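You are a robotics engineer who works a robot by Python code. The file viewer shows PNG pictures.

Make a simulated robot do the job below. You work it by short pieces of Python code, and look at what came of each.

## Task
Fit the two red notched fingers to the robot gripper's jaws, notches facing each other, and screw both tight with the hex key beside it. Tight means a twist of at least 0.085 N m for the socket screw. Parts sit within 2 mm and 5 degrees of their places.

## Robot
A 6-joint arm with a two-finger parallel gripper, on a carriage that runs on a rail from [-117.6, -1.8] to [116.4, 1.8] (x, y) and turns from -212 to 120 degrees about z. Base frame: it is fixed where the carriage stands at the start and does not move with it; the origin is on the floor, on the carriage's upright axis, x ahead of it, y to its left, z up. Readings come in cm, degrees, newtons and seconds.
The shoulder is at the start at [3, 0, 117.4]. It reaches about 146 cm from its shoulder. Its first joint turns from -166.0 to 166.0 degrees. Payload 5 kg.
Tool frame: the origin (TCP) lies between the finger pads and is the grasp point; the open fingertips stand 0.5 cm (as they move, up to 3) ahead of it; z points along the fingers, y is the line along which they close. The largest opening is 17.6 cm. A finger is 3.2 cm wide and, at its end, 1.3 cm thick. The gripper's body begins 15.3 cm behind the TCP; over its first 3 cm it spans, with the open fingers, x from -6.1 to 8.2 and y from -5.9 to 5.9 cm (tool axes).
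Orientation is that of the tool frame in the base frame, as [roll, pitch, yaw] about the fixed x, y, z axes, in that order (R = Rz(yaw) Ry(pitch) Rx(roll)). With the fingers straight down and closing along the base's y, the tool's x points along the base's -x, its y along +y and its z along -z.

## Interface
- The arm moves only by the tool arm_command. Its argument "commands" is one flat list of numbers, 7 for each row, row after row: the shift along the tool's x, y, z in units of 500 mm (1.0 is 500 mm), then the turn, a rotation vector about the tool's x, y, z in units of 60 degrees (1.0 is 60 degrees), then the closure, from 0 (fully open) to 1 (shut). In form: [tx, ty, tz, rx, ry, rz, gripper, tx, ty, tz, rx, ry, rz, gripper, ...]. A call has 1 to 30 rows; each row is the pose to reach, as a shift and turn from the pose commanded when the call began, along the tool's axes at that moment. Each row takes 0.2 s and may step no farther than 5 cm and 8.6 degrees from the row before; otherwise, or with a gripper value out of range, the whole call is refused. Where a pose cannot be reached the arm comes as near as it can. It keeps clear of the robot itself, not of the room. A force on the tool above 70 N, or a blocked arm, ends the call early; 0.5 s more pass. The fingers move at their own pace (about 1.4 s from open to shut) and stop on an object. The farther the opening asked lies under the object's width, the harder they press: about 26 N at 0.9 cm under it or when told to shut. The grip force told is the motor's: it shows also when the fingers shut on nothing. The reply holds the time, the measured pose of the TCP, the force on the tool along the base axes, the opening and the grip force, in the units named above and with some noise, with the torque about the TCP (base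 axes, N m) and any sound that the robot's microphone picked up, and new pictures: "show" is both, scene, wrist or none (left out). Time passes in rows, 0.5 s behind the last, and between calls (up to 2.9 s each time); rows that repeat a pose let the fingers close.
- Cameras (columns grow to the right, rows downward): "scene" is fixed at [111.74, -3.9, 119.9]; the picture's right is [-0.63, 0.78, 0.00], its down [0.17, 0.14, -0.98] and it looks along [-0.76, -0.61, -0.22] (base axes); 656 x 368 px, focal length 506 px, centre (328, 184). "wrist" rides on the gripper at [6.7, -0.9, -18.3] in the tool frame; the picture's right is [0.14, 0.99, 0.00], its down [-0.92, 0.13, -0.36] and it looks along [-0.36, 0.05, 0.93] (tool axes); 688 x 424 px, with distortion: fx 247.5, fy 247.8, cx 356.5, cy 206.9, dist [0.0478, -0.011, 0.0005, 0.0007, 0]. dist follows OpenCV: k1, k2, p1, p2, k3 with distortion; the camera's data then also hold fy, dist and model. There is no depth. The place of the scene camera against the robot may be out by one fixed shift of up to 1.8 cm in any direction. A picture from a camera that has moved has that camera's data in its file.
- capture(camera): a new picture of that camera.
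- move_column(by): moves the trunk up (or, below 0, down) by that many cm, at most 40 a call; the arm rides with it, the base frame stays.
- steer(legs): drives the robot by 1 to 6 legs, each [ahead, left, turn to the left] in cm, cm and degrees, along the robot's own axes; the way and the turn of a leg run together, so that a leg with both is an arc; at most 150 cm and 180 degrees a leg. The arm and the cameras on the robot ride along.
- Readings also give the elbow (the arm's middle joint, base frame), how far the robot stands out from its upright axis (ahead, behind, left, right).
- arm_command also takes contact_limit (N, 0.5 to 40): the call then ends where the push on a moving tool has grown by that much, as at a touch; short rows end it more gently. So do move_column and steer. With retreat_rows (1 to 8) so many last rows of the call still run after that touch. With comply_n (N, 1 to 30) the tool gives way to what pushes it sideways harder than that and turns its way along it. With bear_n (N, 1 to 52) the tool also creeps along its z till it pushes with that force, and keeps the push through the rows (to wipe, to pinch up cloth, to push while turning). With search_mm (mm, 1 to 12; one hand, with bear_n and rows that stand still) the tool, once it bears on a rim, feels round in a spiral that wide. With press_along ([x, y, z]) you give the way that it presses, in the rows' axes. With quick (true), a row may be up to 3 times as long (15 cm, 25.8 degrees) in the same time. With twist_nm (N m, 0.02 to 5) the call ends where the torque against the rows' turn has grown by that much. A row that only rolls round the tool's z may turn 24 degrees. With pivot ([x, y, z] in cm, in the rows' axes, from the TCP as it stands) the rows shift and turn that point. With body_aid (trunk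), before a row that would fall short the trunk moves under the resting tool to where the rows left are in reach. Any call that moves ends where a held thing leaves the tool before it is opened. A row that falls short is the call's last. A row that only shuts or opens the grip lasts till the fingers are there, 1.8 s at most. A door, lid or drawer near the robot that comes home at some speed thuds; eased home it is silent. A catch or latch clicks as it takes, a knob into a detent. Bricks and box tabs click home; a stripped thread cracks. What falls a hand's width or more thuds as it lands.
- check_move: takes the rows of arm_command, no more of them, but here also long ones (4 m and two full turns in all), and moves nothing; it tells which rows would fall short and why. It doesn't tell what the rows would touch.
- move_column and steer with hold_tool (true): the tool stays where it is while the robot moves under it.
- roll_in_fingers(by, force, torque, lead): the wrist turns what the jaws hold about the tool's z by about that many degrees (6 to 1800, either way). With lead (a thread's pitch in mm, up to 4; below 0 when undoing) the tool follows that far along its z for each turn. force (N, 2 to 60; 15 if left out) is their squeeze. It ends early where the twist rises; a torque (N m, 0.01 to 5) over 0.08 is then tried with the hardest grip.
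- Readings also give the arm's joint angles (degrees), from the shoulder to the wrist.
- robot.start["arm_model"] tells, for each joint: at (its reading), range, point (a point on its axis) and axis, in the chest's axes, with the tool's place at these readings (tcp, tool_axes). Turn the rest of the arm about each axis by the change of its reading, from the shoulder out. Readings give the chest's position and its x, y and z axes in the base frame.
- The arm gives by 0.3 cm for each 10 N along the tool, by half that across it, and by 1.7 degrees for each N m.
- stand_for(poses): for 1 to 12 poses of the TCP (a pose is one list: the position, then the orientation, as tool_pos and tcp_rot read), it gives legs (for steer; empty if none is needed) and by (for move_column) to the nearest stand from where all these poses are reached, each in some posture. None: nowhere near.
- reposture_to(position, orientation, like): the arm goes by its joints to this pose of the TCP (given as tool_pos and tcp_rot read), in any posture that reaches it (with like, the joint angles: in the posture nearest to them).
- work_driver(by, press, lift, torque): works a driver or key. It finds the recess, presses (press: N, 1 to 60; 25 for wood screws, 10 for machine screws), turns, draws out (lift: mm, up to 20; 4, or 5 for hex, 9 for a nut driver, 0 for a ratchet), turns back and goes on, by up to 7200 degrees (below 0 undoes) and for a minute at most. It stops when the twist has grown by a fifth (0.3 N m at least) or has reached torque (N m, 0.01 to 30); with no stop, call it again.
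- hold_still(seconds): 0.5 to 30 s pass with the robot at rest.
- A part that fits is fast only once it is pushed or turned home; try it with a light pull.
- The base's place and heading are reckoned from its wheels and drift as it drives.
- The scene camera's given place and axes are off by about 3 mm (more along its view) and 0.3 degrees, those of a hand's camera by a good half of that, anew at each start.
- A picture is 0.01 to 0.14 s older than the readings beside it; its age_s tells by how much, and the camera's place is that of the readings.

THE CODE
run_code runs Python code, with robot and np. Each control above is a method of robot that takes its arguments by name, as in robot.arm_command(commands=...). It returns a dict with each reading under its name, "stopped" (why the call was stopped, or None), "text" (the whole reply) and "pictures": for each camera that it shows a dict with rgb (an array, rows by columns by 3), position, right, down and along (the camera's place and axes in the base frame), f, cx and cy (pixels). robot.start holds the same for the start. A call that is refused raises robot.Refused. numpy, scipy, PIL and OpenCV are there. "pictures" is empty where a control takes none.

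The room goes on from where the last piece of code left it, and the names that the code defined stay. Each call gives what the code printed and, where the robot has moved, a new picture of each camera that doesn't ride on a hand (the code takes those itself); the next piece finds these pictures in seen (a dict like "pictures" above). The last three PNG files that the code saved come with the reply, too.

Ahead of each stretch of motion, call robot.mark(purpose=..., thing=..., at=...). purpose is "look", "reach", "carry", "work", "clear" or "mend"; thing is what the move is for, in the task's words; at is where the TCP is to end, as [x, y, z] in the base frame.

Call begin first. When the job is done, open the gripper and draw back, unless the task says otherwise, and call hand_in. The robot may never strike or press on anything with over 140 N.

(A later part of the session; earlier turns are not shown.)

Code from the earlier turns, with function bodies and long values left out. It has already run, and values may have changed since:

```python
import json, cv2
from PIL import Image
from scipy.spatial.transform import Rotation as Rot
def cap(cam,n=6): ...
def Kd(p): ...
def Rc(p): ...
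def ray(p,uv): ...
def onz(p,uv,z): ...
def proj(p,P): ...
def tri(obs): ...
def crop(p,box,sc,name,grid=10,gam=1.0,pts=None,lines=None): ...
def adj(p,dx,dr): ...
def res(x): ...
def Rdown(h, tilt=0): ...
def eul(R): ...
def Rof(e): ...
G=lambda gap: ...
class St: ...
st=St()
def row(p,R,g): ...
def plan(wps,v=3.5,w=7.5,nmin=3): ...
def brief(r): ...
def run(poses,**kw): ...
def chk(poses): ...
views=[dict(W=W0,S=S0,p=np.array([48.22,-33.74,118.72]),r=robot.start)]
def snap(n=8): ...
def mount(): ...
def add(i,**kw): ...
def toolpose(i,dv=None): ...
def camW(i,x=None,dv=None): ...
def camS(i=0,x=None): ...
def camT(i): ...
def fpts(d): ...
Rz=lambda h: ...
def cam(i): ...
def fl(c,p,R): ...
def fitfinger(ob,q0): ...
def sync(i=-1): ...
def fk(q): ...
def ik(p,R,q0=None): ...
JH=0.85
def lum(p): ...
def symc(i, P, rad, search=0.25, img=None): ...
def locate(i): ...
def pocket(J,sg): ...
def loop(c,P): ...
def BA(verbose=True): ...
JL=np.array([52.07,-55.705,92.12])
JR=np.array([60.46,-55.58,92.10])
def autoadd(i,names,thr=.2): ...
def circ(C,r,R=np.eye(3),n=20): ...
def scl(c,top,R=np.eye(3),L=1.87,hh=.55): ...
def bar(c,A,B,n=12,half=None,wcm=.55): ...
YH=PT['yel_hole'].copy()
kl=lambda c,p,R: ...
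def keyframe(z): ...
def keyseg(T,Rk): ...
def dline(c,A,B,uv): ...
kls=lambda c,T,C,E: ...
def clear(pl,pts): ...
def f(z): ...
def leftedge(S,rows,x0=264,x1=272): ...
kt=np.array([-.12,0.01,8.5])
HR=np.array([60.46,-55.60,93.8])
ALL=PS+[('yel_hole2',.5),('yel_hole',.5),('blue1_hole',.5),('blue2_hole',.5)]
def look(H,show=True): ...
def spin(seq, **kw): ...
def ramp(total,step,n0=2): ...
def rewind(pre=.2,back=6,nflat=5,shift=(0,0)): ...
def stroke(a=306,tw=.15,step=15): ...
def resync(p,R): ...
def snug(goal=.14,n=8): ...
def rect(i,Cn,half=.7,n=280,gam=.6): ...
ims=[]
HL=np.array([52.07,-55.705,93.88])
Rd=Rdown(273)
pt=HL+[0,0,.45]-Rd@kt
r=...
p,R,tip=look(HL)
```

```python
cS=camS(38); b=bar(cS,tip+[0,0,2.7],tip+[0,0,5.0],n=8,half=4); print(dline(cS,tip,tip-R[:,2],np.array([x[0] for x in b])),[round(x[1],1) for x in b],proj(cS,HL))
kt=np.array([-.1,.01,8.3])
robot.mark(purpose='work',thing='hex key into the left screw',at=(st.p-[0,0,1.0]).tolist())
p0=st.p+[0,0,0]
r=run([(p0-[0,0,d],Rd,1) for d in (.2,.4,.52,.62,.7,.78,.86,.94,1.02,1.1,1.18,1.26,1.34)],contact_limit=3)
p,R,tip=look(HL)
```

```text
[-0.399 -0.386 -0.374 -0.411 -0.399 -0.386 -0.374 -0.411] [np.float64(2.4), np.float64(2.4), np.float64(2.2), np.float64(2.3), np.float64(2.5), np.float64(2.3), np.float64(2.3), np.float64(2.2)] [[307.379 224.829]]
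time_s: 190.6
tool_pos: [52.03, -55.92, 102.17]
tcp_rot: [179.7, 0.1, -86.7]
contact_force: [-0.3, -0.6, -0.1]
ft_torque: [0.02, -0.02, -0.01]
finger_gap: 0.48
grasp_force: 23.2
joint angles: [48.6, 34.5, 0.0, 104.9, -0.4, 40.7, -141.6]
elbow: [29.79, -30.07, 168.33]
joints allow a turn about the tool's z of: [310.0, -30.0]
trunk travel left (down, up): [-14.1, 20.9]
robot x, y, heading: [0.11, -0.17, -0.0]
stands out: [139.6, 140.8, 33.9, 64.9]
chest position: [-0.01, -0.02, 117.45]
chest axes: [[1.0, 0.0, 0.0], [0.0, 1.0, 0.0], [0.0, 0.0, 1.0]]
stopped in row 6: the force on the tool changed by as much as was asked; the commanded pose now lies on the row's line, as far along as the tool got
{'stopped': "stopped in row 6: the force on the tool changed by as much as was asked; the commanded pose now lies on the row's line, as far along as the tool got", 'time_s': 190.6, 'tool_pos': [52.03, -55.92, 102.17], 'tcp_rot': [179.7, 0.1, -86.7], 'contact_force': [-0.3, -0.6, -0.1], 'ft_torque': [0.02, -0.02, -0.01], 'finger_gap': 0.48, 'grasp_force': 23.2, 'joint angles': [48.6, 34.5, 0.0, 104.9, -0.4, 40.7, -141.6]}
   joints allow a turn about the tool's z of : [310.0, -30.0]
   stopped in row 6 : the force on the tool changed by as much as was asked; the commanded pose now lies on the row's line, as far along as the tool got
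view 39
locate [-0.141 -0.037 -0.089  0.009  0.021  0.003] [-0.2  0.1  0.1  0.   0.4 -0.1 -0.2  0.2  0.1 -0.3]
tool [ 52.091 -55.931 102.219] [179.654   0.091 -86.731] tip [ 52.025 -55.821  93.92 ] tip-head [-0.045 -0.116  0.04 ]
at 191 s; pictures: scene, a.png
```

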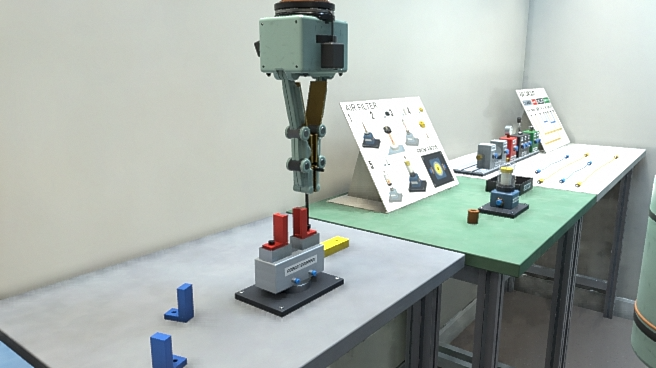

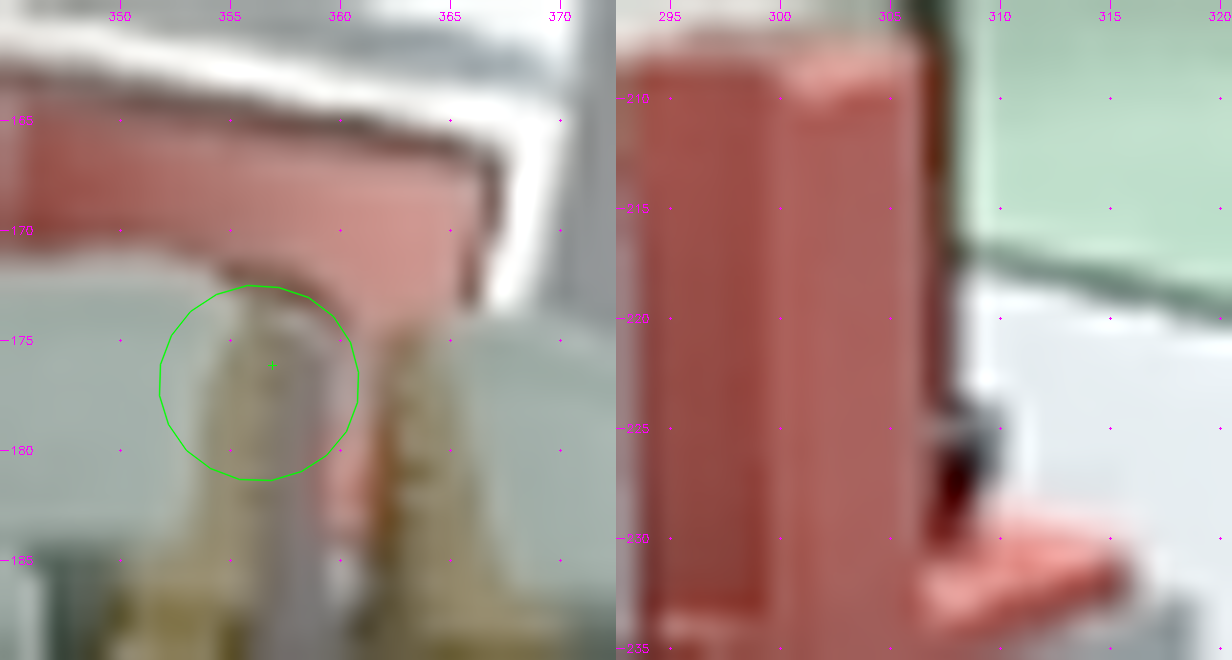

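```python
st.p=np.r_[p0[:2],102.2]
p0=st.p+[.03,.13,0]
r=run([(p0-[0,0,d],Rd,1) for d in (-.1,-.08,0,.08,.16,.24,.32,.4,.48,.56,.64,.72)],contact_limit=3)
p,R,tip=look(HL)
```

```text
time_s: 192.7
tool_pos: [52.02, -55.68, 102.07]
tcp_rot: [179.7, 0.0, -86.7]
contact_force: [1.0, -1.2, 1.1]
ft_torque: [-0.04, -0.03, 0.02]
finger_gap: 0.48
grasp_force: 22.7
joint angles: [48.5, 34.5, 0.0, 105.3, -0.4, 40.3, -141.5]
elbow: [29.69, -30.49, 168.15]
joints allow a turn about the tool's z of: [310.0, -30.0]
trunk travel left (down, up): [-14.1, 20.9]
robot x, y, heading: [0.11, -0.17, -0.0]
stands out: [139.6, 140.8, 33.9, 64.6]
chest position: [-0.01, -0.02, 117.45]
chest axes: [[1.0, 0.0, 0.0], [0.0, 1.0, 0.0], [0.0, 0.0, 1.0]]
stopped in row 8: the force on the tool changed by as much as was asked; the commanded pose now lies on the row's line, as far along as the tool got
{'stopped': "stopped in row 8: the force on the tool changed by as much as was asked; the commanded pose now lies on the row's line, as far along as the tool got", 'time_s': 192.7, 'tool_pos': [52.02, -55.68, 102.07], 'tcp_rot': [179.7, 0.0, -86.7], 'contact_force': [1.0, -1.2, 1.1], 'ft_torque': [-0.04, -0.03, 0.02], 'finger_gap': 0.48, 'grasp_force': 22.7, 'joint angles': [48.5, 34.5, 0.0, 105.3, -0.4, 40.3, -141.5]}
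   joints allow a turn about the tool's z of : [310.0, -30.0]
   stopped in row 8 : the force on the tool changed by as much as was asked; the commanded pose now lies on the row's line, as far along as the tool got
view 40
locate [-0.063 -0.101 -0.122 -0.023  0.028 -0.038] [-0.1 -0.3 -0.2  0.1  0.1 -0.2  0.4 -0.2 -0.1  0.3  0.1 -0.1 -0.1 -0.2]
tool [ 52.068 -55.73  102.099] [179.71   -0.083 -86.729] tip [ 52.011 -55.645  93.799] tip-head [-0.059  0.06  -0.081]
at 193 s; pictures: scene, a.png
```

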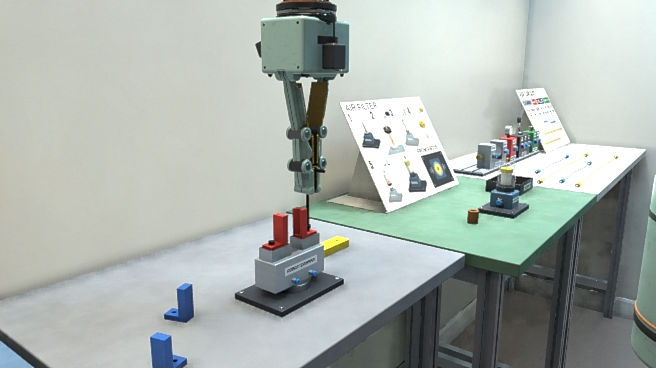

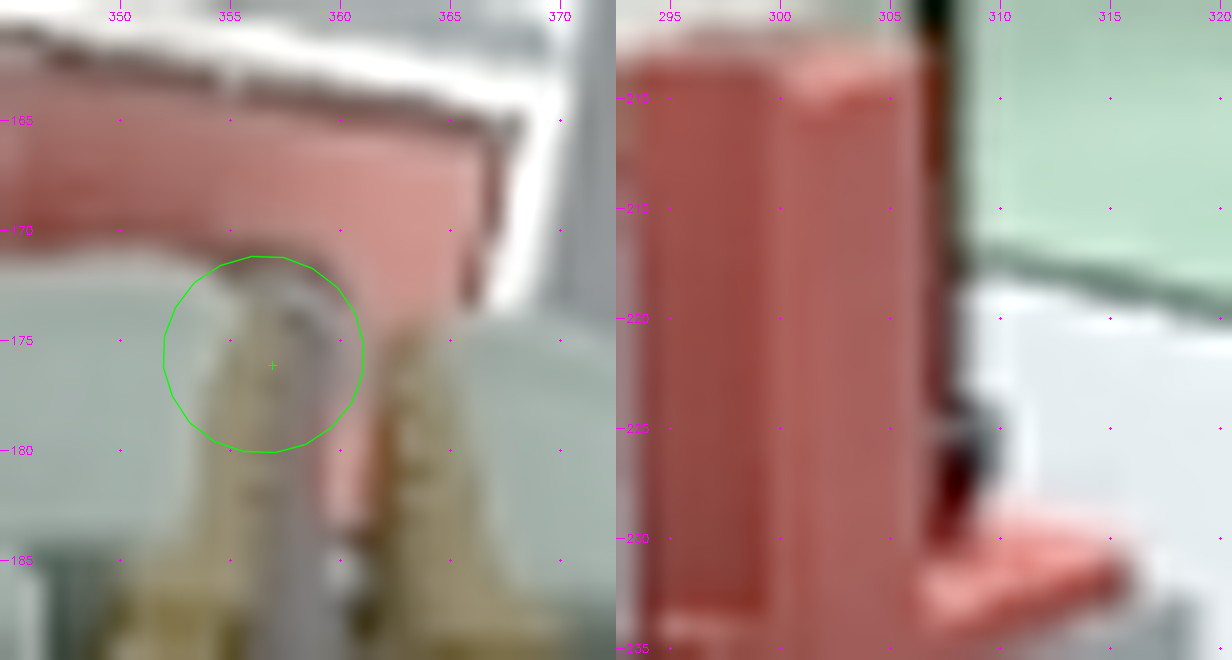

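```python
st.p=np.r_[p0[:2],102.09]
r=run([(st.p+[.035,-.035,-.15],Rd,1)])
r=spin([(.08,-5),(.14,-10),(.2,-4),(.24,3),(.28,10),(.28,10),(.28,10)],twist_nm=.12)
p,R,tip=look(HL)
```

```text
{'stopped': None, 'time_s': 193.2, 'tool_pos': [52.09, -55.89, 102.11], 'tcp_rot': [179.6, 0.0, -86.7], 'contact_force': [0.1, 1.5, 2.1], 'ft_torque': [0.04, 0.1, -0.03], 'finger_gap': 0.48, 'grasp_force': 23.0, 'joint angles': [48.5, 34.7, 0.0, 104.9, -0.3, 40.8, -141.5]}
   joints allow a turn about the tool's z of : [310.0, -30.0]
{'stopped': None, 'time_s': 194.7, 'tool_pos': [52.21, -55.95, 101.9], 'tcp_rot': [179.3, 0.2, -96.9], 'contact_force': [-2.0, 1.5, 4.9], 'ft_torque': [0.16, 0.15, 0.0], 'finger_gap': 0.48, 'grasp_force': 22.7, 'joint angles': [48.5, 35.0, 0.0, 104.6, -0.5, 41.1, -131.1]}
   mean force : [-0.88, 1.12, 5.66]
   joints allow a turn about the tool's z of : [300.0, -40.0]
view 41
locate [-0.066 -0.024 -0.071 -0.005 -0.005  0.032] [-0.3  0.3  0.2 -0.1  0.3 -0.2 -0.   0.3  0.1 -0.1  0.  -0.2]
tool [ 52.214 -55.922 101.875] [179.225   0.261 -96.974] tip [ 52.109 -55.771  93.577] tip-head [ 0.039 -0.066 -0.303]
at 195 s; pictures: scene, a.png
```

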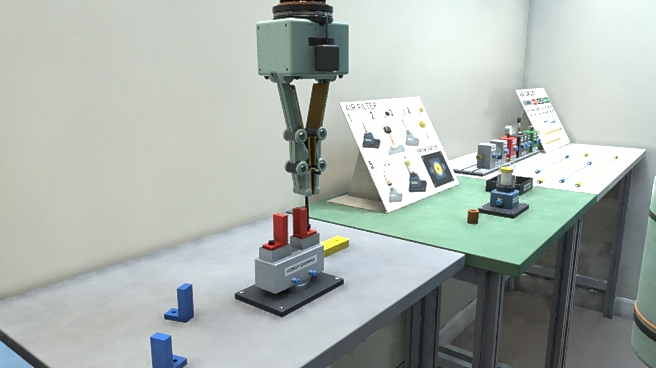

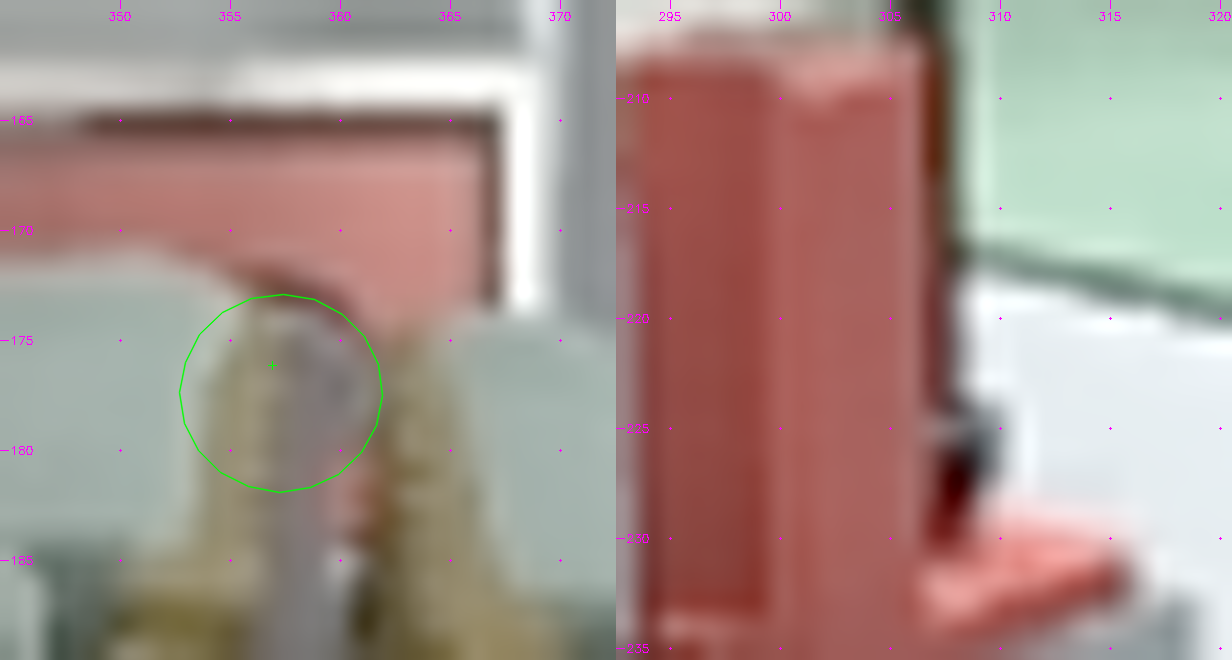

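```python
robot.mark(purpose='work',thing='left socket screw, turn it in with the hex key',at=(st.p-[0,0,.5]).tolist())
def spin(seq,shift=(0,0),**kw):
    s=st.R.T@np.array([shift[0],shift[1],0])
    cmds=[float(x) for dz,a in seq for x in (s[0]/50,s[1]/50,dz/50,0,0,a/60,1)]
    r=robot.arm_command(commands=cmds,pivot=kt.tolist(),**kw); st.last=r
    dz,a=seq[-1]; tipc=st.p+st.R@(kt+s+[0,0,dz])
    if r['stopped']:
        st.R=Rdown(r['tcp_rot'][2]); tipc[2]=r['tool_pos'][2]-kt[2]
    else: st.R=st.R@Rz(a)
    st.p=tipc-st.R@kt; brief(r); return r
r=spin([(.1*a/360,a) for a in ramp(286,15)],shift=(-.045,.05),twist_nm=.15)
p,R,tip=look(HL); print(st.p)
```

```text
{'stopped': None, 'time_s': 199.6, 'tool_pos': [52.17, -55.72, 101.74], 'tcp_rot': [179.9, 0.5, -22.9], 'contact_force': [-0.8, -0.2, 3.0], 'ft_torque': [0.01, 0.1, 0.01], 'finger_gap': 0.48, 'grasp_force': 22.7, 'joint angles': [48.4, 34.8, 0.0, 105.1, -0.6, 40.3, 155.1]}
   joints allow a turn about the tool's z of : [10.0, -320.0]
view 42
locate [ 0.046 -0.221 -0.057 -0.089 -0.088  0.013] [ 0.2 -0.3  0.  -0.1  0.2  0.   0.2 -0.1]
tool [ 52.194 -55.733 101.78 ] [179.751   0.482 -23.027] tip [ 52.02  -55.709  93.481] tip-head [-0.05  -0.004 -0.399]
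[ 52.187 -55.61  101.581]
at 200 s; pictures: scene, a.png
```

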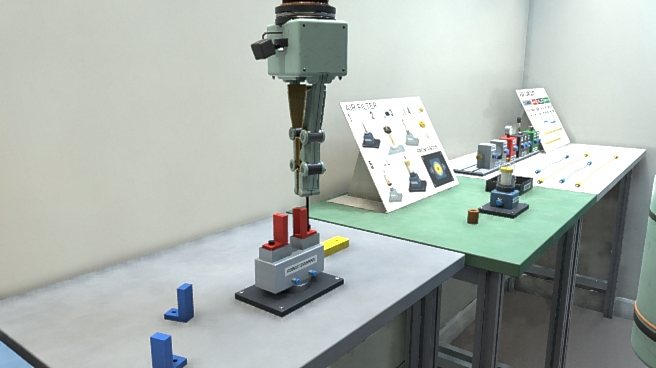

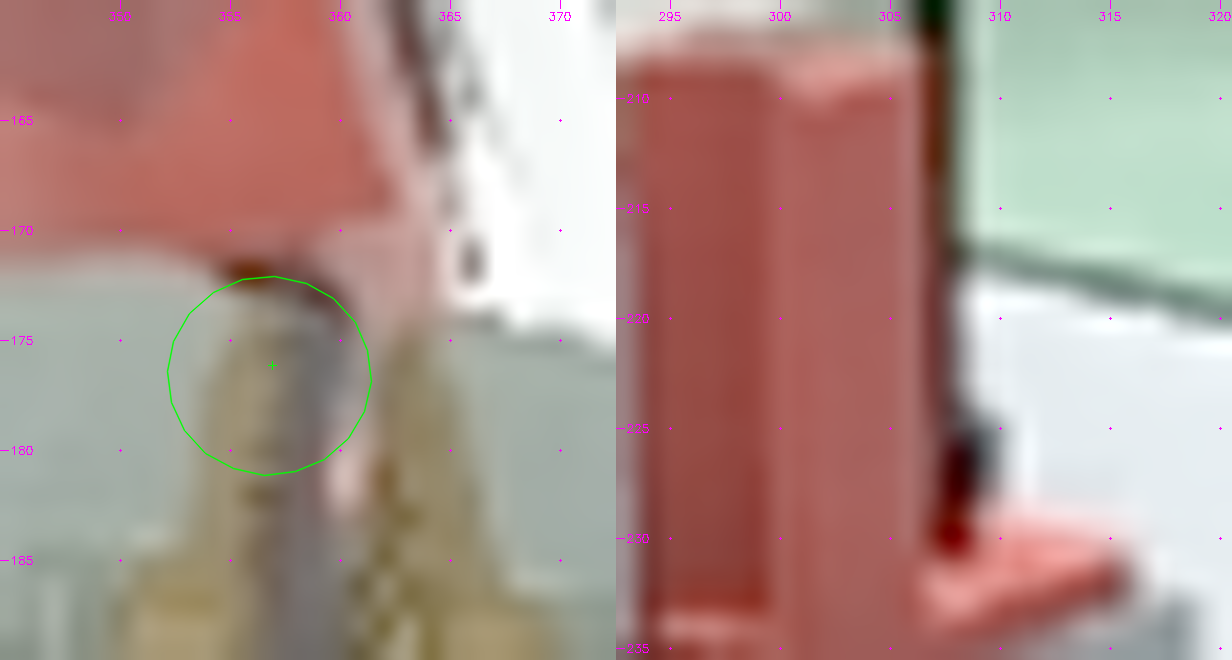

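```python
for k in range(3):
    if not rewind(): break
    r=stroke()
    if r['stopped']: print(r['text']); break
p,R,tip=look(HL)
crop(views[-1]['S'],(260,160,345,260),10,'c.png',gam=.8,lines=kls(camS(),*keyseg(tip,R)))
```

```text
{'stopped': None, 'time_s': 204.7, 'tool_pos': [52.1, -55.78, 101.9], 'tcp_rot': [179.6, -0.2, -76.5], 'contact_force': [-0.5, 0.0, -0.2], 'ft_torque': [-0.01, -0.04, 0.01], 'finger_gap': 0.48, 'grasp_force': 23.3, 'joint angles': [48.4, 34.7, 0.0, 105.3, -0.7, 40.0, -151.3]}
   joints allow a turn about the tool's z of : [320.0, -20.0]
in socket z 101.74 101.9 cmd [ 52.123 -55.675 101.831]
{'stopped': None, 'time_s': 209.9, 'tool_pos': [52.11, -55.7, 101.71], 'tcp_rot': [179.6, 0.2, -23.3], 'contact_force': [-1.0, 0.3, 5.4], 'ft_torque': [-0.08, 0.02, 0.01], 'finger_gap': 0.48, 'grasp_force': 22.6, 'joint angles': [48.3, 34.8, 0.0, 105.4, -0.6, 39.8, 155.4]}
   joints allow a turn about the tool's z of : [10.0, -320.0]
{'stopped': None, 'time_s': 214.7, 'tool_pos': [52.13, -55.7, 101.76], 'tcp_rot': [179.6, -0.1, -77.0], 'contact_force': [-0.3, 0.3, -0.7], 'ft_torque': [-0.04, -0.01, -0.01], 'finger_gap': 0.48, 'grasp_force': 22.5, 'joint angles': [48.3, 34.6, 0.0, 105.5, -0.7, 39.9, -150.8]}
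   joints allow a turn about the tool's z of : [320.0, -20.0]
in socket z 101.71 101.76 cmd [ 52.123 -55.675 101.746]
{'stopped': None, 'time_s': 219.9, 'tool_pos': [52.2, -55.78, 101.61], 'tcp_rot': [179.8, 0.3, -22.7], 'contact_force': [-0.6, 0.5, 3.1], 'ft_torque': [0.0, -0.02, -0.02], 'finger_gap': 0.48, 'grasp_force': 22.6, 'joint angles': [48.4, 35.0, 0.0, 105.2, -0.6, 40.1, 154.7]}
   joints allow a turn about the tool's z of : [10.0, -320.0]
{'stopped': None, 'time_s': 224.7, 'tool_pos': [52.08, -55.81, 101.71], 'tcp_rot': [179.8, 0.0, -76.7], 'contact_force': [0.4, -0.7, -0.7], 'ft_torque': [0.01, 0.03, 0.01], 'finger_gap': 0.48, 'grasp_force': 22.2, 'joint angles': [48.5, 34.7, 0.0, 105.5, -0.3, 39.8, -151.6]}
   joints allow a turn about the tool's z of : [320.0, -20.0]
in socket z 101.61 101.71 cmd [ 52.123 -55.675 101.661]
{'stopped': None, 'time_s': 229.9, 'tool_pos': [52.18, -55.66, 101.51], 'tcp_rot': [-180.0, 0.0, -22.9], 'contact_force': [-1.4, -1.3, 0.5], 'ft_torque': [-0.16, -0.01, 0.04], 'finger_gap': 0.48, 'grasp_force': 22.4, 'joint angles': [48.5, 34.9, 0.0, 105.4, -0.1, 39.6, 154.4]}
   joints allow a turn about the tool's z of : [10.0, -320.0]
view 43
locate [-0.037 -0.235  0.009 -0.121 -0.059 -0.063] [ 0.2 -0.   0.3  0.1  0.3 -0.2]
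tool [ 52.21  -55.639 101.502] [179.896   0.066 -22.805] tip [ 52.099 -55.62   93.202] tip-head [ 0.029  0.085 -0.678]
at 230 s; pictures: scene, a.png, c.png
```

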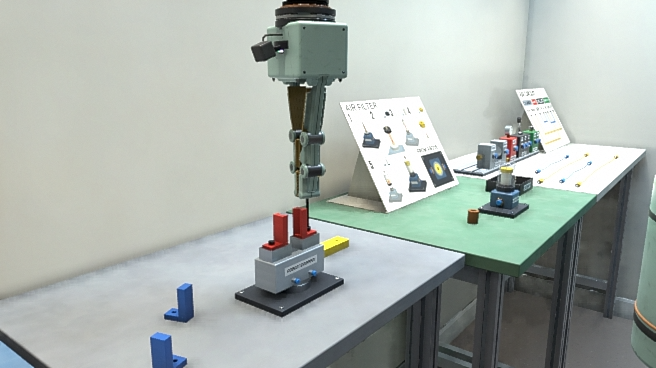

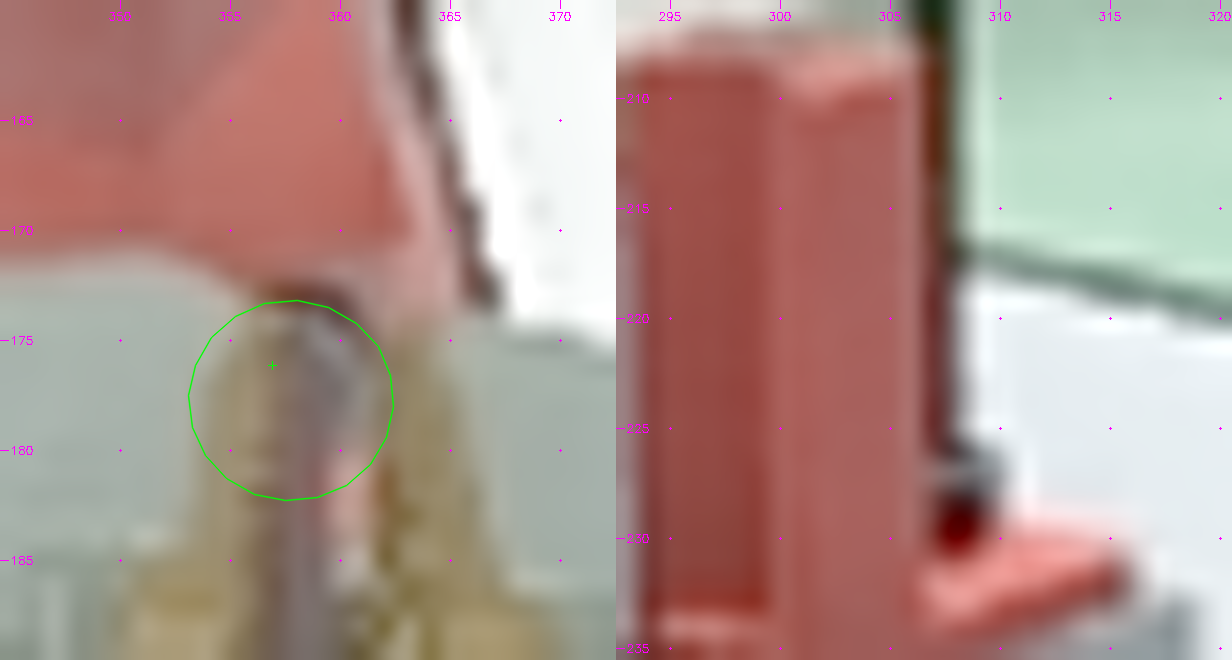

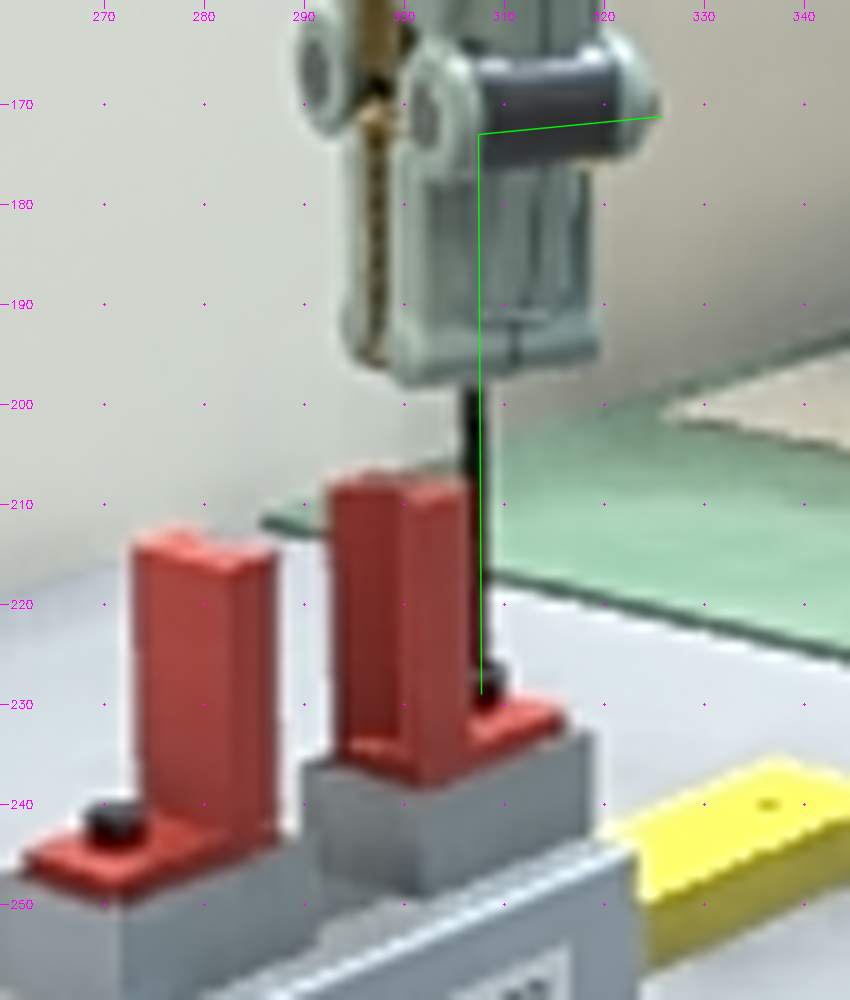

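```python
for k in range(4):
    if not rewind(shift=(-.01,-.02) if k==0 else (0,0)): break
    r=stroke(step=12)
    if r['stopped']: print(r['text']); break
p,R,tip=look(HL-[0,0,.5])
crop(views[-1]['S'],(260,160,345,260),10,'c.png',gam=.8)
```

```text
{'stopped': None, 'time_s': 235.0, 'tool_pos': [52.0, -55.8, 101.61], 'tcp_rot': [179.9, -0.1, -76.7], 'contact_force': [-0.1, -0.2, -0.7], 'ft_torque': [-0.02, -0.01, -0.03], 'finger_gap': 0.48, 'grasp_force': 22.3, 'joint angles': [48.5, 34.9, 0.0, 105.4, -0.4, 39.7, -151.7]}
   joints allow a turn about the tool's z of : [320.0, -20.0]
in socket z 101.51 101.61 cmd [ 52.113 -55.695 101.576]
{'stopped': None, 'time_s': 241.2, 'tool_pos': [52.25, -55.82, 101.27], 'tcp_rot': [179.8, 0.4, -22.6], 'contact_force': [0.0, 0.0, 0.5], 'ft_torque': [0.03, 0.02, -0.01], 'finger_gap': 0.48, 'grasp_force': 23.0, 'joint angles': [48.4, 35.1, 0.0, 105.1, -0.4, 40.0, 154.5]}
   joints allow a turn about the tool's z of : [10.0, -320.0]
{'stopped': None, 'time_s': 246.2, 'tool_pos': [52.24, -55.82, 101.69], 'tcp_rot': [179.9, -0.2, -77.0], 'contact_force': [-0.2, -0.2, 0.5], 'ft_torque': [0.0, -0.01, 0.0], 'finger_gap': 0.48, 'grasp_force': 22.6, 'joint angles': [48.5, 34.8, 0.0, 105.5, -0.4, 39.6, -151.2]}
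   joints allow a turn about the tool's z of : [320.0, -20.0]
in socket z 101.27 101.69 cmd [ 52.113 -55.695 101.491]
{'stopped': None, 'time_s': 252.5, 'tool_pos': [52.25, -55.8, 101.26], 'tcp_rot': [179.8, 0.6, -22.8], 'contact_force': [-0.3, 1.5, 1.2], 'ft_torque': [0.09, 0.0, 0.05], 'finger_gap': 0.48, 'grasp_force': 22.4, 'joint angles': [48.4, 35.3, 0.0, 105.0, -0.6, 40.1, 154.8]}
   joints allow a turn about the tool's z of : [10.0, -320.0]
{'stopped': None, 'time_s': 257.3, 'tool_pos': [52.17, -55.78, 101.71], 'tcp_rot': [179.6, -0.1, -77.2], 'contact_force': [-0.2, -0.2, 3.0], 'ft_torque': [0.05, -0.02, 0.02], 'finger_gap': 0.48, 'grasp_force': 23.2, 'joint angles': [48.4, 34.9, 0.0, 105.2, -0.5, 40.0, -150.8]}
   joints allow a turn about the tool's z of : [320.0, -20.0]
NOT in z 101.26 101.71 cmd [ 52.113 -55.695 101.406]
view 44
locate [-0.101 -0.183 -0.069 -0.088  0.027  0.031] [ 0.  -0.3 -0.3 -0.1  0.  -0.1  0.5 -0.1 -0.1  0.4 -0.1 -0.4]
tool [ 52.261 -55.755 101.629] [179.61   -0.083 -77.177] tip [ 52.177 -55.684  93.329] tip-head [ 0.107  0.021 -0.051]
at 257 s; pictures: scene, a.png, c.png
```

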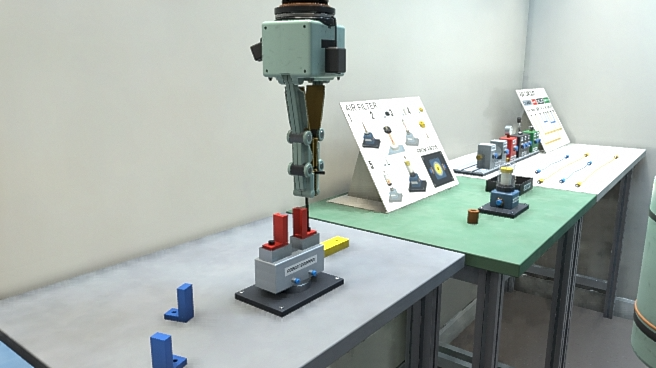

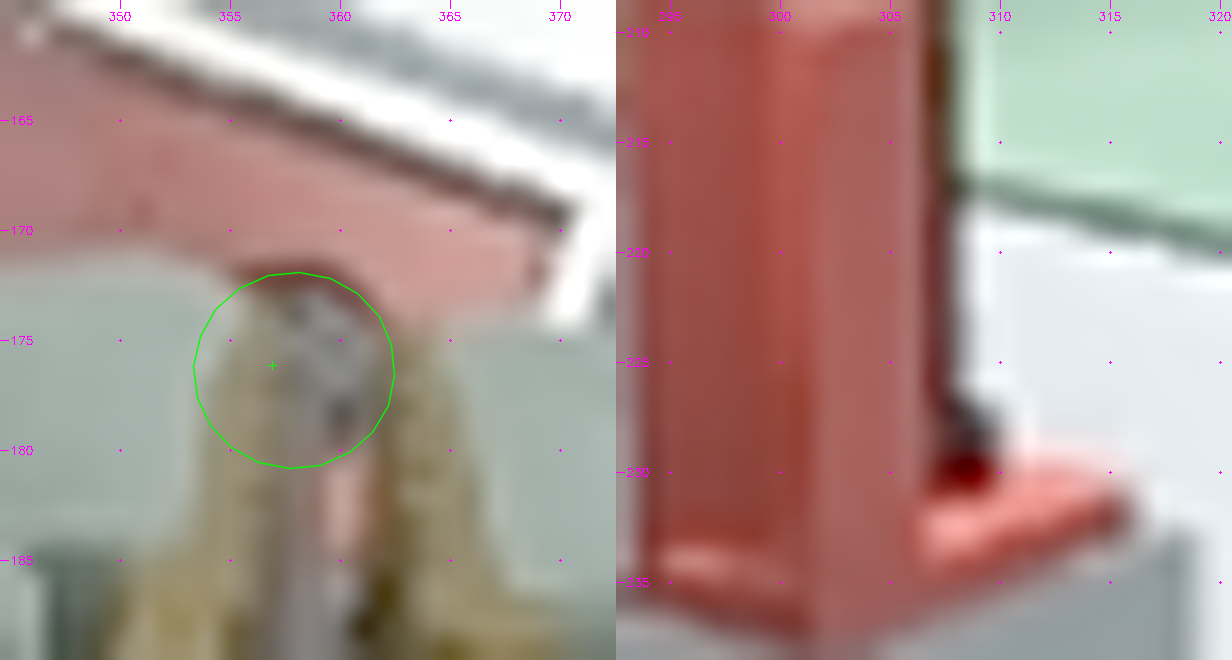

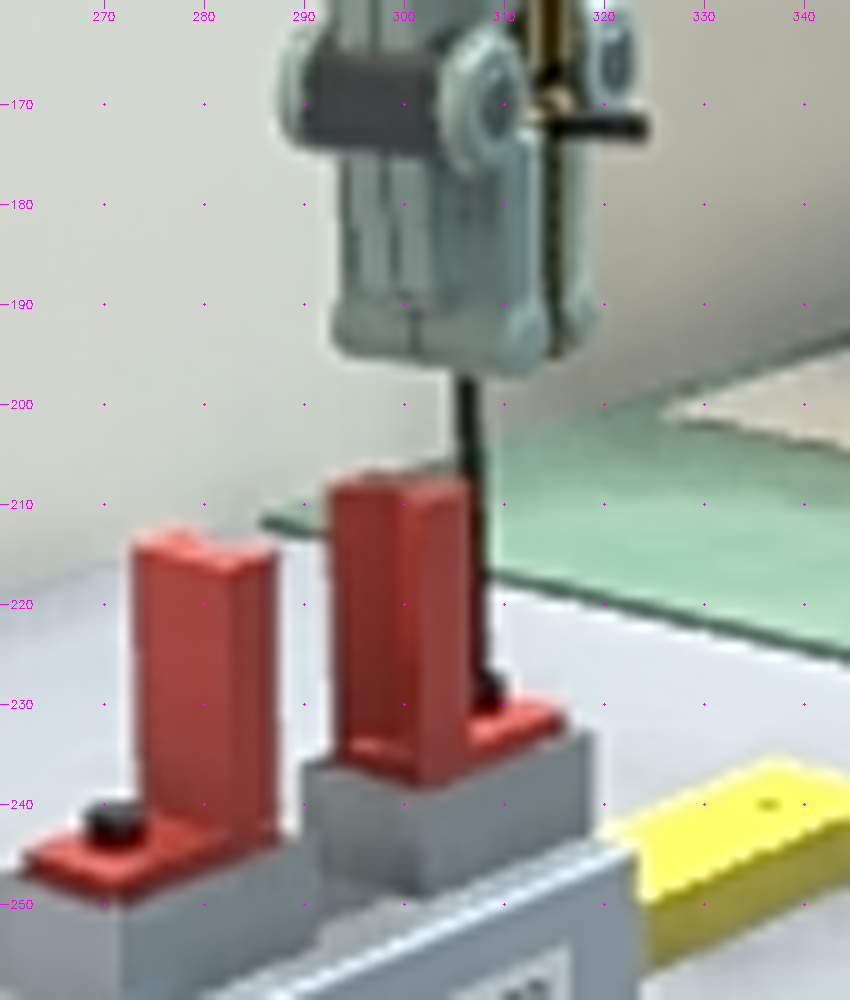

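```python
r=spin([(-.3,0),(-.2,0),(-.05,-3),(.1,0),(.22,3),(.22,3),(.22,3)],shift=(-.075,-.01),twist_nm=.15)
p,R,tip=look(HL-[0,0,.5]); print(st.p)
```

```text
{'stopped': None, 'time_s': 258.7, 'tool_pos': [52.05, -55.72, 101.29], 'tcp_rot': [180.0, -0.2, -79.9], 'contact_force': [1.1, 0.7, 0.6], 'ft_torque': [0.11, -0.09, 0.01], 'finger_gap': 0.48, 'grasp_force': 22.8, 'joint angles': [48.6, 35.0, 0.0, 105.7, -0.2, 39.2, -148.6]}
   mean force : [1.3, 0.84, 0.38]
   joints allow a turn about the tool's z of : [320.0, -20.0]
view 45
locate [-0.129 -0.063 -0.053 -0.07   0.095 -0.044] [ 0.1 -0.2 -0.2  0.   0.1 -0.2  0.4 -0.1 -0.1  0.4  0.1 -0.   0.1 -0.1]
tool [ 52.04  -55.768 101.248] [179.915  -0.164 -79.867] tip [ 52.005 -55.697  92.948] tip-head [-0.065  0.008 -0.432]
[ 52.033 -55.707 101.186]
at 259 s; pictures: scene, a.png
```

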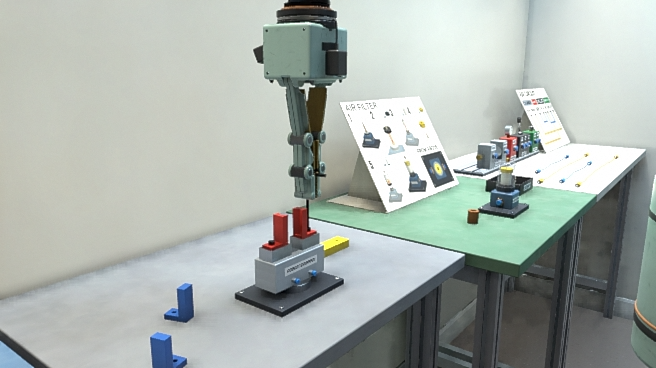

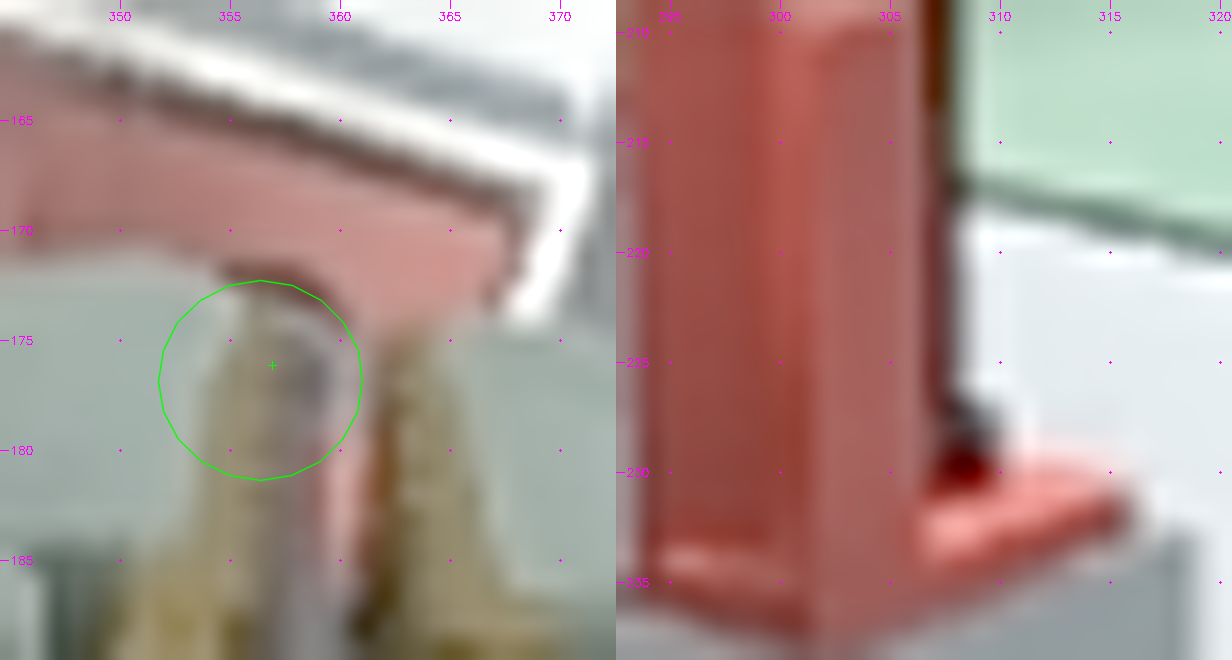

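```python
r=spin([(.15,0)]+[(.15+.1*a/360,a) for a in ramp(185,7)],shift=(.03,.02),twist_nm=.15)
print(r['text'])
p,R,tip=look(HL-[0,0,.55])
if r['stopped'] and 'torque grew' in r['stopped']:
    resync(p,R); r=snug(goal=.15,n=10); print(r['text'])
    p,R,tip=look(HL-[0,0,.55])
crop(views[-1]['S'],(260,160,345,260),10,'c.png',gam=.8)
```

```text
{'stopped': 'stopped in row 6: the torque grew by the amount asked; the commanded pose is now the measured one', 'time_s': 260.5, 'tool_pos': [52.11, -55.87, 101.32], 'tcp_rot': [179.7, 0.1, -100.8], 'contact_force': [1.0, -0.5, -0.2], 'ft_torque': [0.12, 0.06, 0.08], 'finger_gap': 0.52, 'grasp_force': 23.0, 'joint angles': [48.6, 35.1, 0.0, 105.3, -0.1, 40.0, -127.8]}
   joints allow a turn about the tool's z of : [300.0, -40.0]
   stopped in row 6 : the torque grew by the amount asked; the commanded pose is now the measured one
time_s: 260.5
tool_pos: [52.11, -55.87, 101.32]
tcp_rot: [179.7, 0.1, -100.8]
contact_force: [1.0, -0.5, -0.2]
ft_torque: [0.12, 0.06, 0.08]
finger_gap: 0.52
grasp_force: 23.0
joint angles: [48.6, 35.1, 0.0, 105.3, -0.1, 40.0, -127.8]
elbow: [30.09, -30.77, 167.98]
joints allow a turn about the tool's z of: [300.0, -40.0]
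trunk travel left (down, up): [-14.1, 20.9]
robot x, y, heading: [0.11, -0.17, -0.0]
stands out: [139.6, 140.8, 33.9, 64.7]
chest position: [0.02, -0.03, 117.44]
chest axes: [[1.0, 0.0, -0.0003], [0.0, 1.0, 0.0001], [0.0003, -0.0001, 1.0]]
stopped in row 6: the torque grew by the amount asked; the commanded pose is now the measured one
view 46
locate [-0.114 -0.063 -0.103 -0.017  0.073 -0.048] [-0.4  0.3  0.3 -0.2  0.3 -0.3  0.1  0.3  0.1 -0.1 -0.  -0.2]
tool [ 52.12  -55.804 101.271] [ 179.651    0.194 -100.79 ] tip [ 52.085 -55.667  92.971] tip-head [ 0.015  0.038 -0.359]
{'stopped': None, 'time_s': 261.1, 'tool_pos': [52.09, -55.83, 101.31], 'tcp_rot': [-179.8, -0.1, -102.1], 'contact_force': [-0.5, 1.3, 4.7], 'ft_torque': [-0.01, -0.06, 0.13], 'finger_gap': 0.52, 'grasp_force': 23.6, 'joint angles': [48.7, 35.0, 0.0, 105.7, 0.0, 39.2, -126.6]}
   joints allow a turn about the tool's z of : [290.0, -40.0]
{'stopped': None, 'time_s': 261.5, 'tool_pos': [52.09, -55.82, 101.31], 'tcp_rot': [-179.6, -0.1, -103.4], 'contact_force': [-0.3, 1.1, 2.9], 'ft_torque': [-0.05, -0.07, 0.18], 'finger_gap': 0.52, 'grasp_force': 22.9, 'joint angles': [48.7, 34.9, 0.0, 105.8, 0.1, 39.0, -125.5]}
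   joints allow a turn about the tool's z of : [290.0, -40.0]
time_s: 261.5
tool_pos: [52.09, -55.82, 101.31]
tcp_rot: [-179.6, -0.1, -103.4]
contact_force: [-0.3, 1.1, 2.9]
ft_torque: [-0.05, -0.07, 0.18]
finger_gap: 0.52
grasp_force: 22.9
joint angles: [48.7, 34.9, 0.0, 105.8, 0.1, 39.0, -125.5]
elbow: [30.22, -30.96, 168.21]
joints allow a turn about the tool's z of: [290.0, -40.0]
trunk travel left (down, up): [-14.1, 20.9]
robot x, y, heading: [0.11, -0.17, -0.0]
stands out: [139.6, 140.8, 33.9, 64.5]
chest position: [-0.02, -0.01, 117.45]
chest axes: [[1.0, 0.0, 0.0001], [0.0, 1.0, -0.0001], [-0.0001, 0.0001, 1.0]]
view 47
locate [-0.143 -0.147 -0.066 -0.031  0.07   0.003] [-0.3  0.1  0.3 -0.2  0.4 -0.2  0.   0.4  0.1 -0.2 -0.  -0.2]
tool [ 52.08  -55.751 101.258] [-179.701   -0.089 -103.302] tip [ 52.133 -55.674  92.958] tip-head [ 0.063  0.031 -0.372]
at 261 s; pictures: scene, a.png, c.png
```

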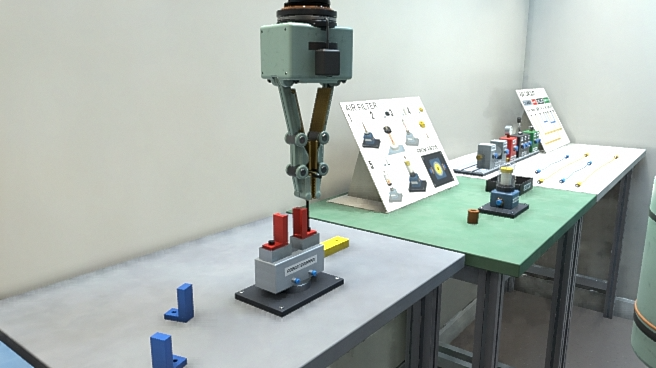

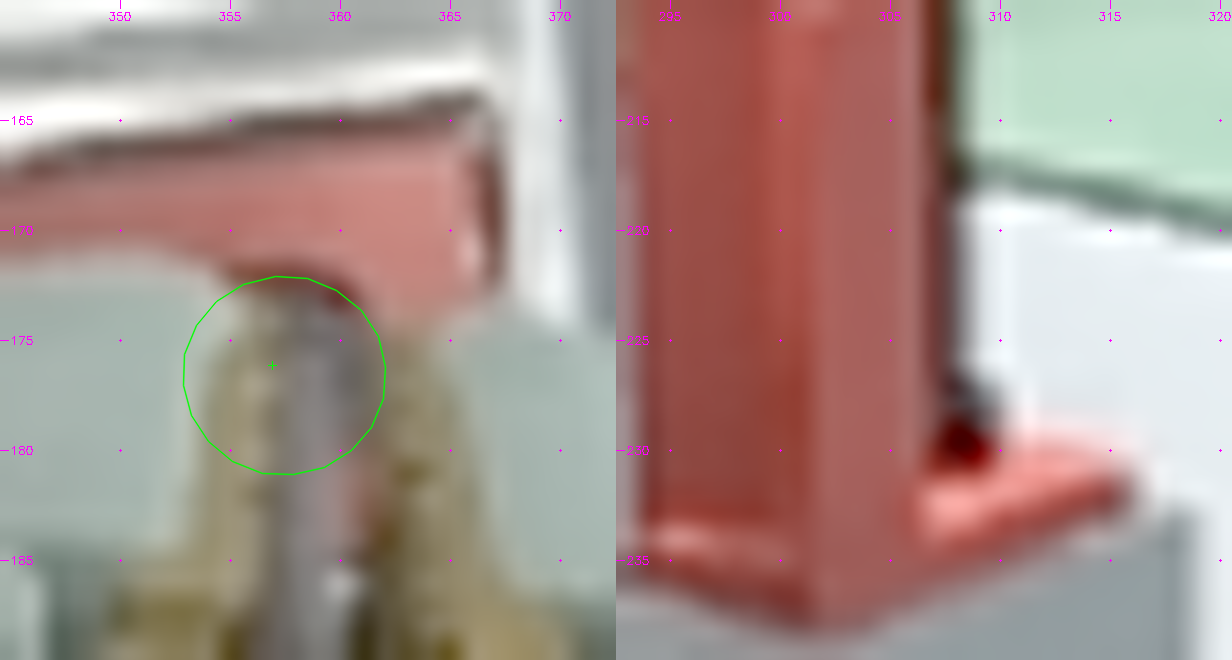

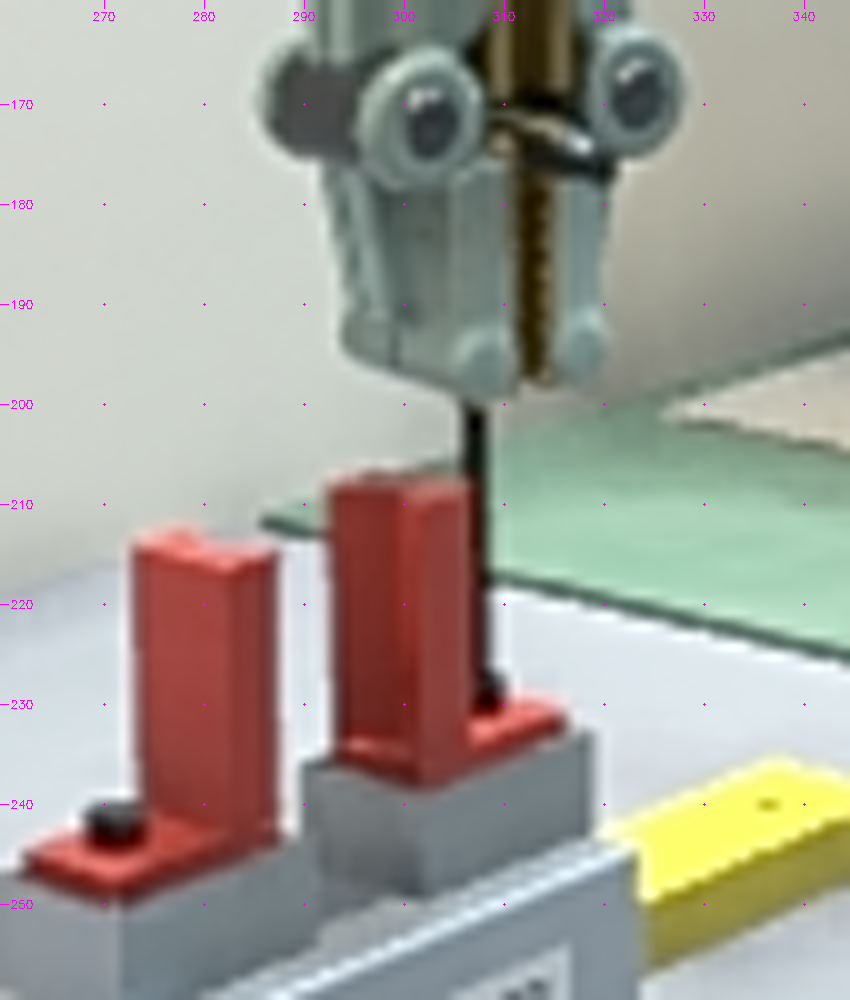

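```python
robot.mark(purpose='clear',thing='hex key out of the left screw',at=(st.p+[0,0,1.1]).tolist())
r=spin([(-.1,-4),(-.15,-7),(-.5,-7),(-1.1,-7)])
kt=np.array([-.1,.01,8.25]); Rd=Rdown(273); pt=YH+[0,0,.55]-Rd@kt
if not r['stopped'] and r['finger_gap']>.4:
    robot.mark(purpose='carry',thing='hex key into the yellow block, to change grip',at=(pt-[0,0,1.4]).tolist())
    pl=plan([(st.p+[-1.5,-.4,.6],st.R,1),((44,-59.5,101.5),Rdown(268),1),(pt+[.8,.3,2.5],Rd,1),(pt,Rd,1)],v=2,w=5)
    pl+=[pl[-1]]*3
    r=run(pl)
ALL=[a for a in ALL if a[0]!='yel_hole']
p,R,tip=look(YH); print(st.p); i=len(views)-1
b=bar(camS(i),tip+[0,0,.6],tip+[0,0,2],n=5); print([x[0] for x in b])
crop(views[-1]['W'],(0,0,688,424),2,'b.png',grid=50)
crop(views[-1]['W'],(0,150,230,260),6,'c.png',gam=.7,lines=loop(camW(i),circ(JL+[0,0,1.3],.5))+fl(camW(i),JL,Rz(180+JH))+fl(camW(i),JR,Rz(JH)))
```

```text
{'stopped': None, 'time_s': 262.5, 'tool_pos': [52.15, -55.64, 102.15], 'tcp_rot': [-179.7, -0.3, -96.8], 'contact_force': [-0.2, 0.8, 0.3], 'ft_torque': [-0.01, 0.01, -0.01], 'finger_gap': 0.52, 'grasp_force': 23.0, 'joint angles': [48.6, 34.3, 0.0, 105.6, -0.1, 39.8, -131.7]}
   joints allow a turn about the tool's z of : [300.0, -40.0]
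{'stopped': None, 'time_s': 265.8, 'tool_pos': [35.79, -62.38, 94.25], 'tcp_rot': [179.8, -0.3, -87.4], 'contact_force': [0.4, 0.6, 0.4], 'ft_torque': [0.02, 0.0, -0.03], 'finger_gap': 0.52, 'grasp_force': 22.5, 'joint angles': [62.1, 37.6, 0.0, 112.8, -0.5, 29.4, -154.3]}
   mean force : [-0.02, -0.08, -0.45]
   joints allow a turn about the tool's z of : [320.0, -10.0]
view 48
locate [-0.117 -0.025  0.055 -0.045  0.042  0.02 ] [ 0.2 -0.  -0.2  0.1  0.2 -0.2]
tool [ 35.864 -62.403  94.183] [179.84   -0.283 -87.39 ] tip [ 35.829 -62.346  85.932] tip-head [0.143 0.099 0.464]
[ 35.701 -62.544  94.268]
[array([336.191, 235.456]), array([336.252, 233.76 ]), array([336.213, 232.062]), array([336.223, 230.36 ]), array([336.234, 228.657])]
at 266 s; pictures: scene, a.png, b.png, c.png
```

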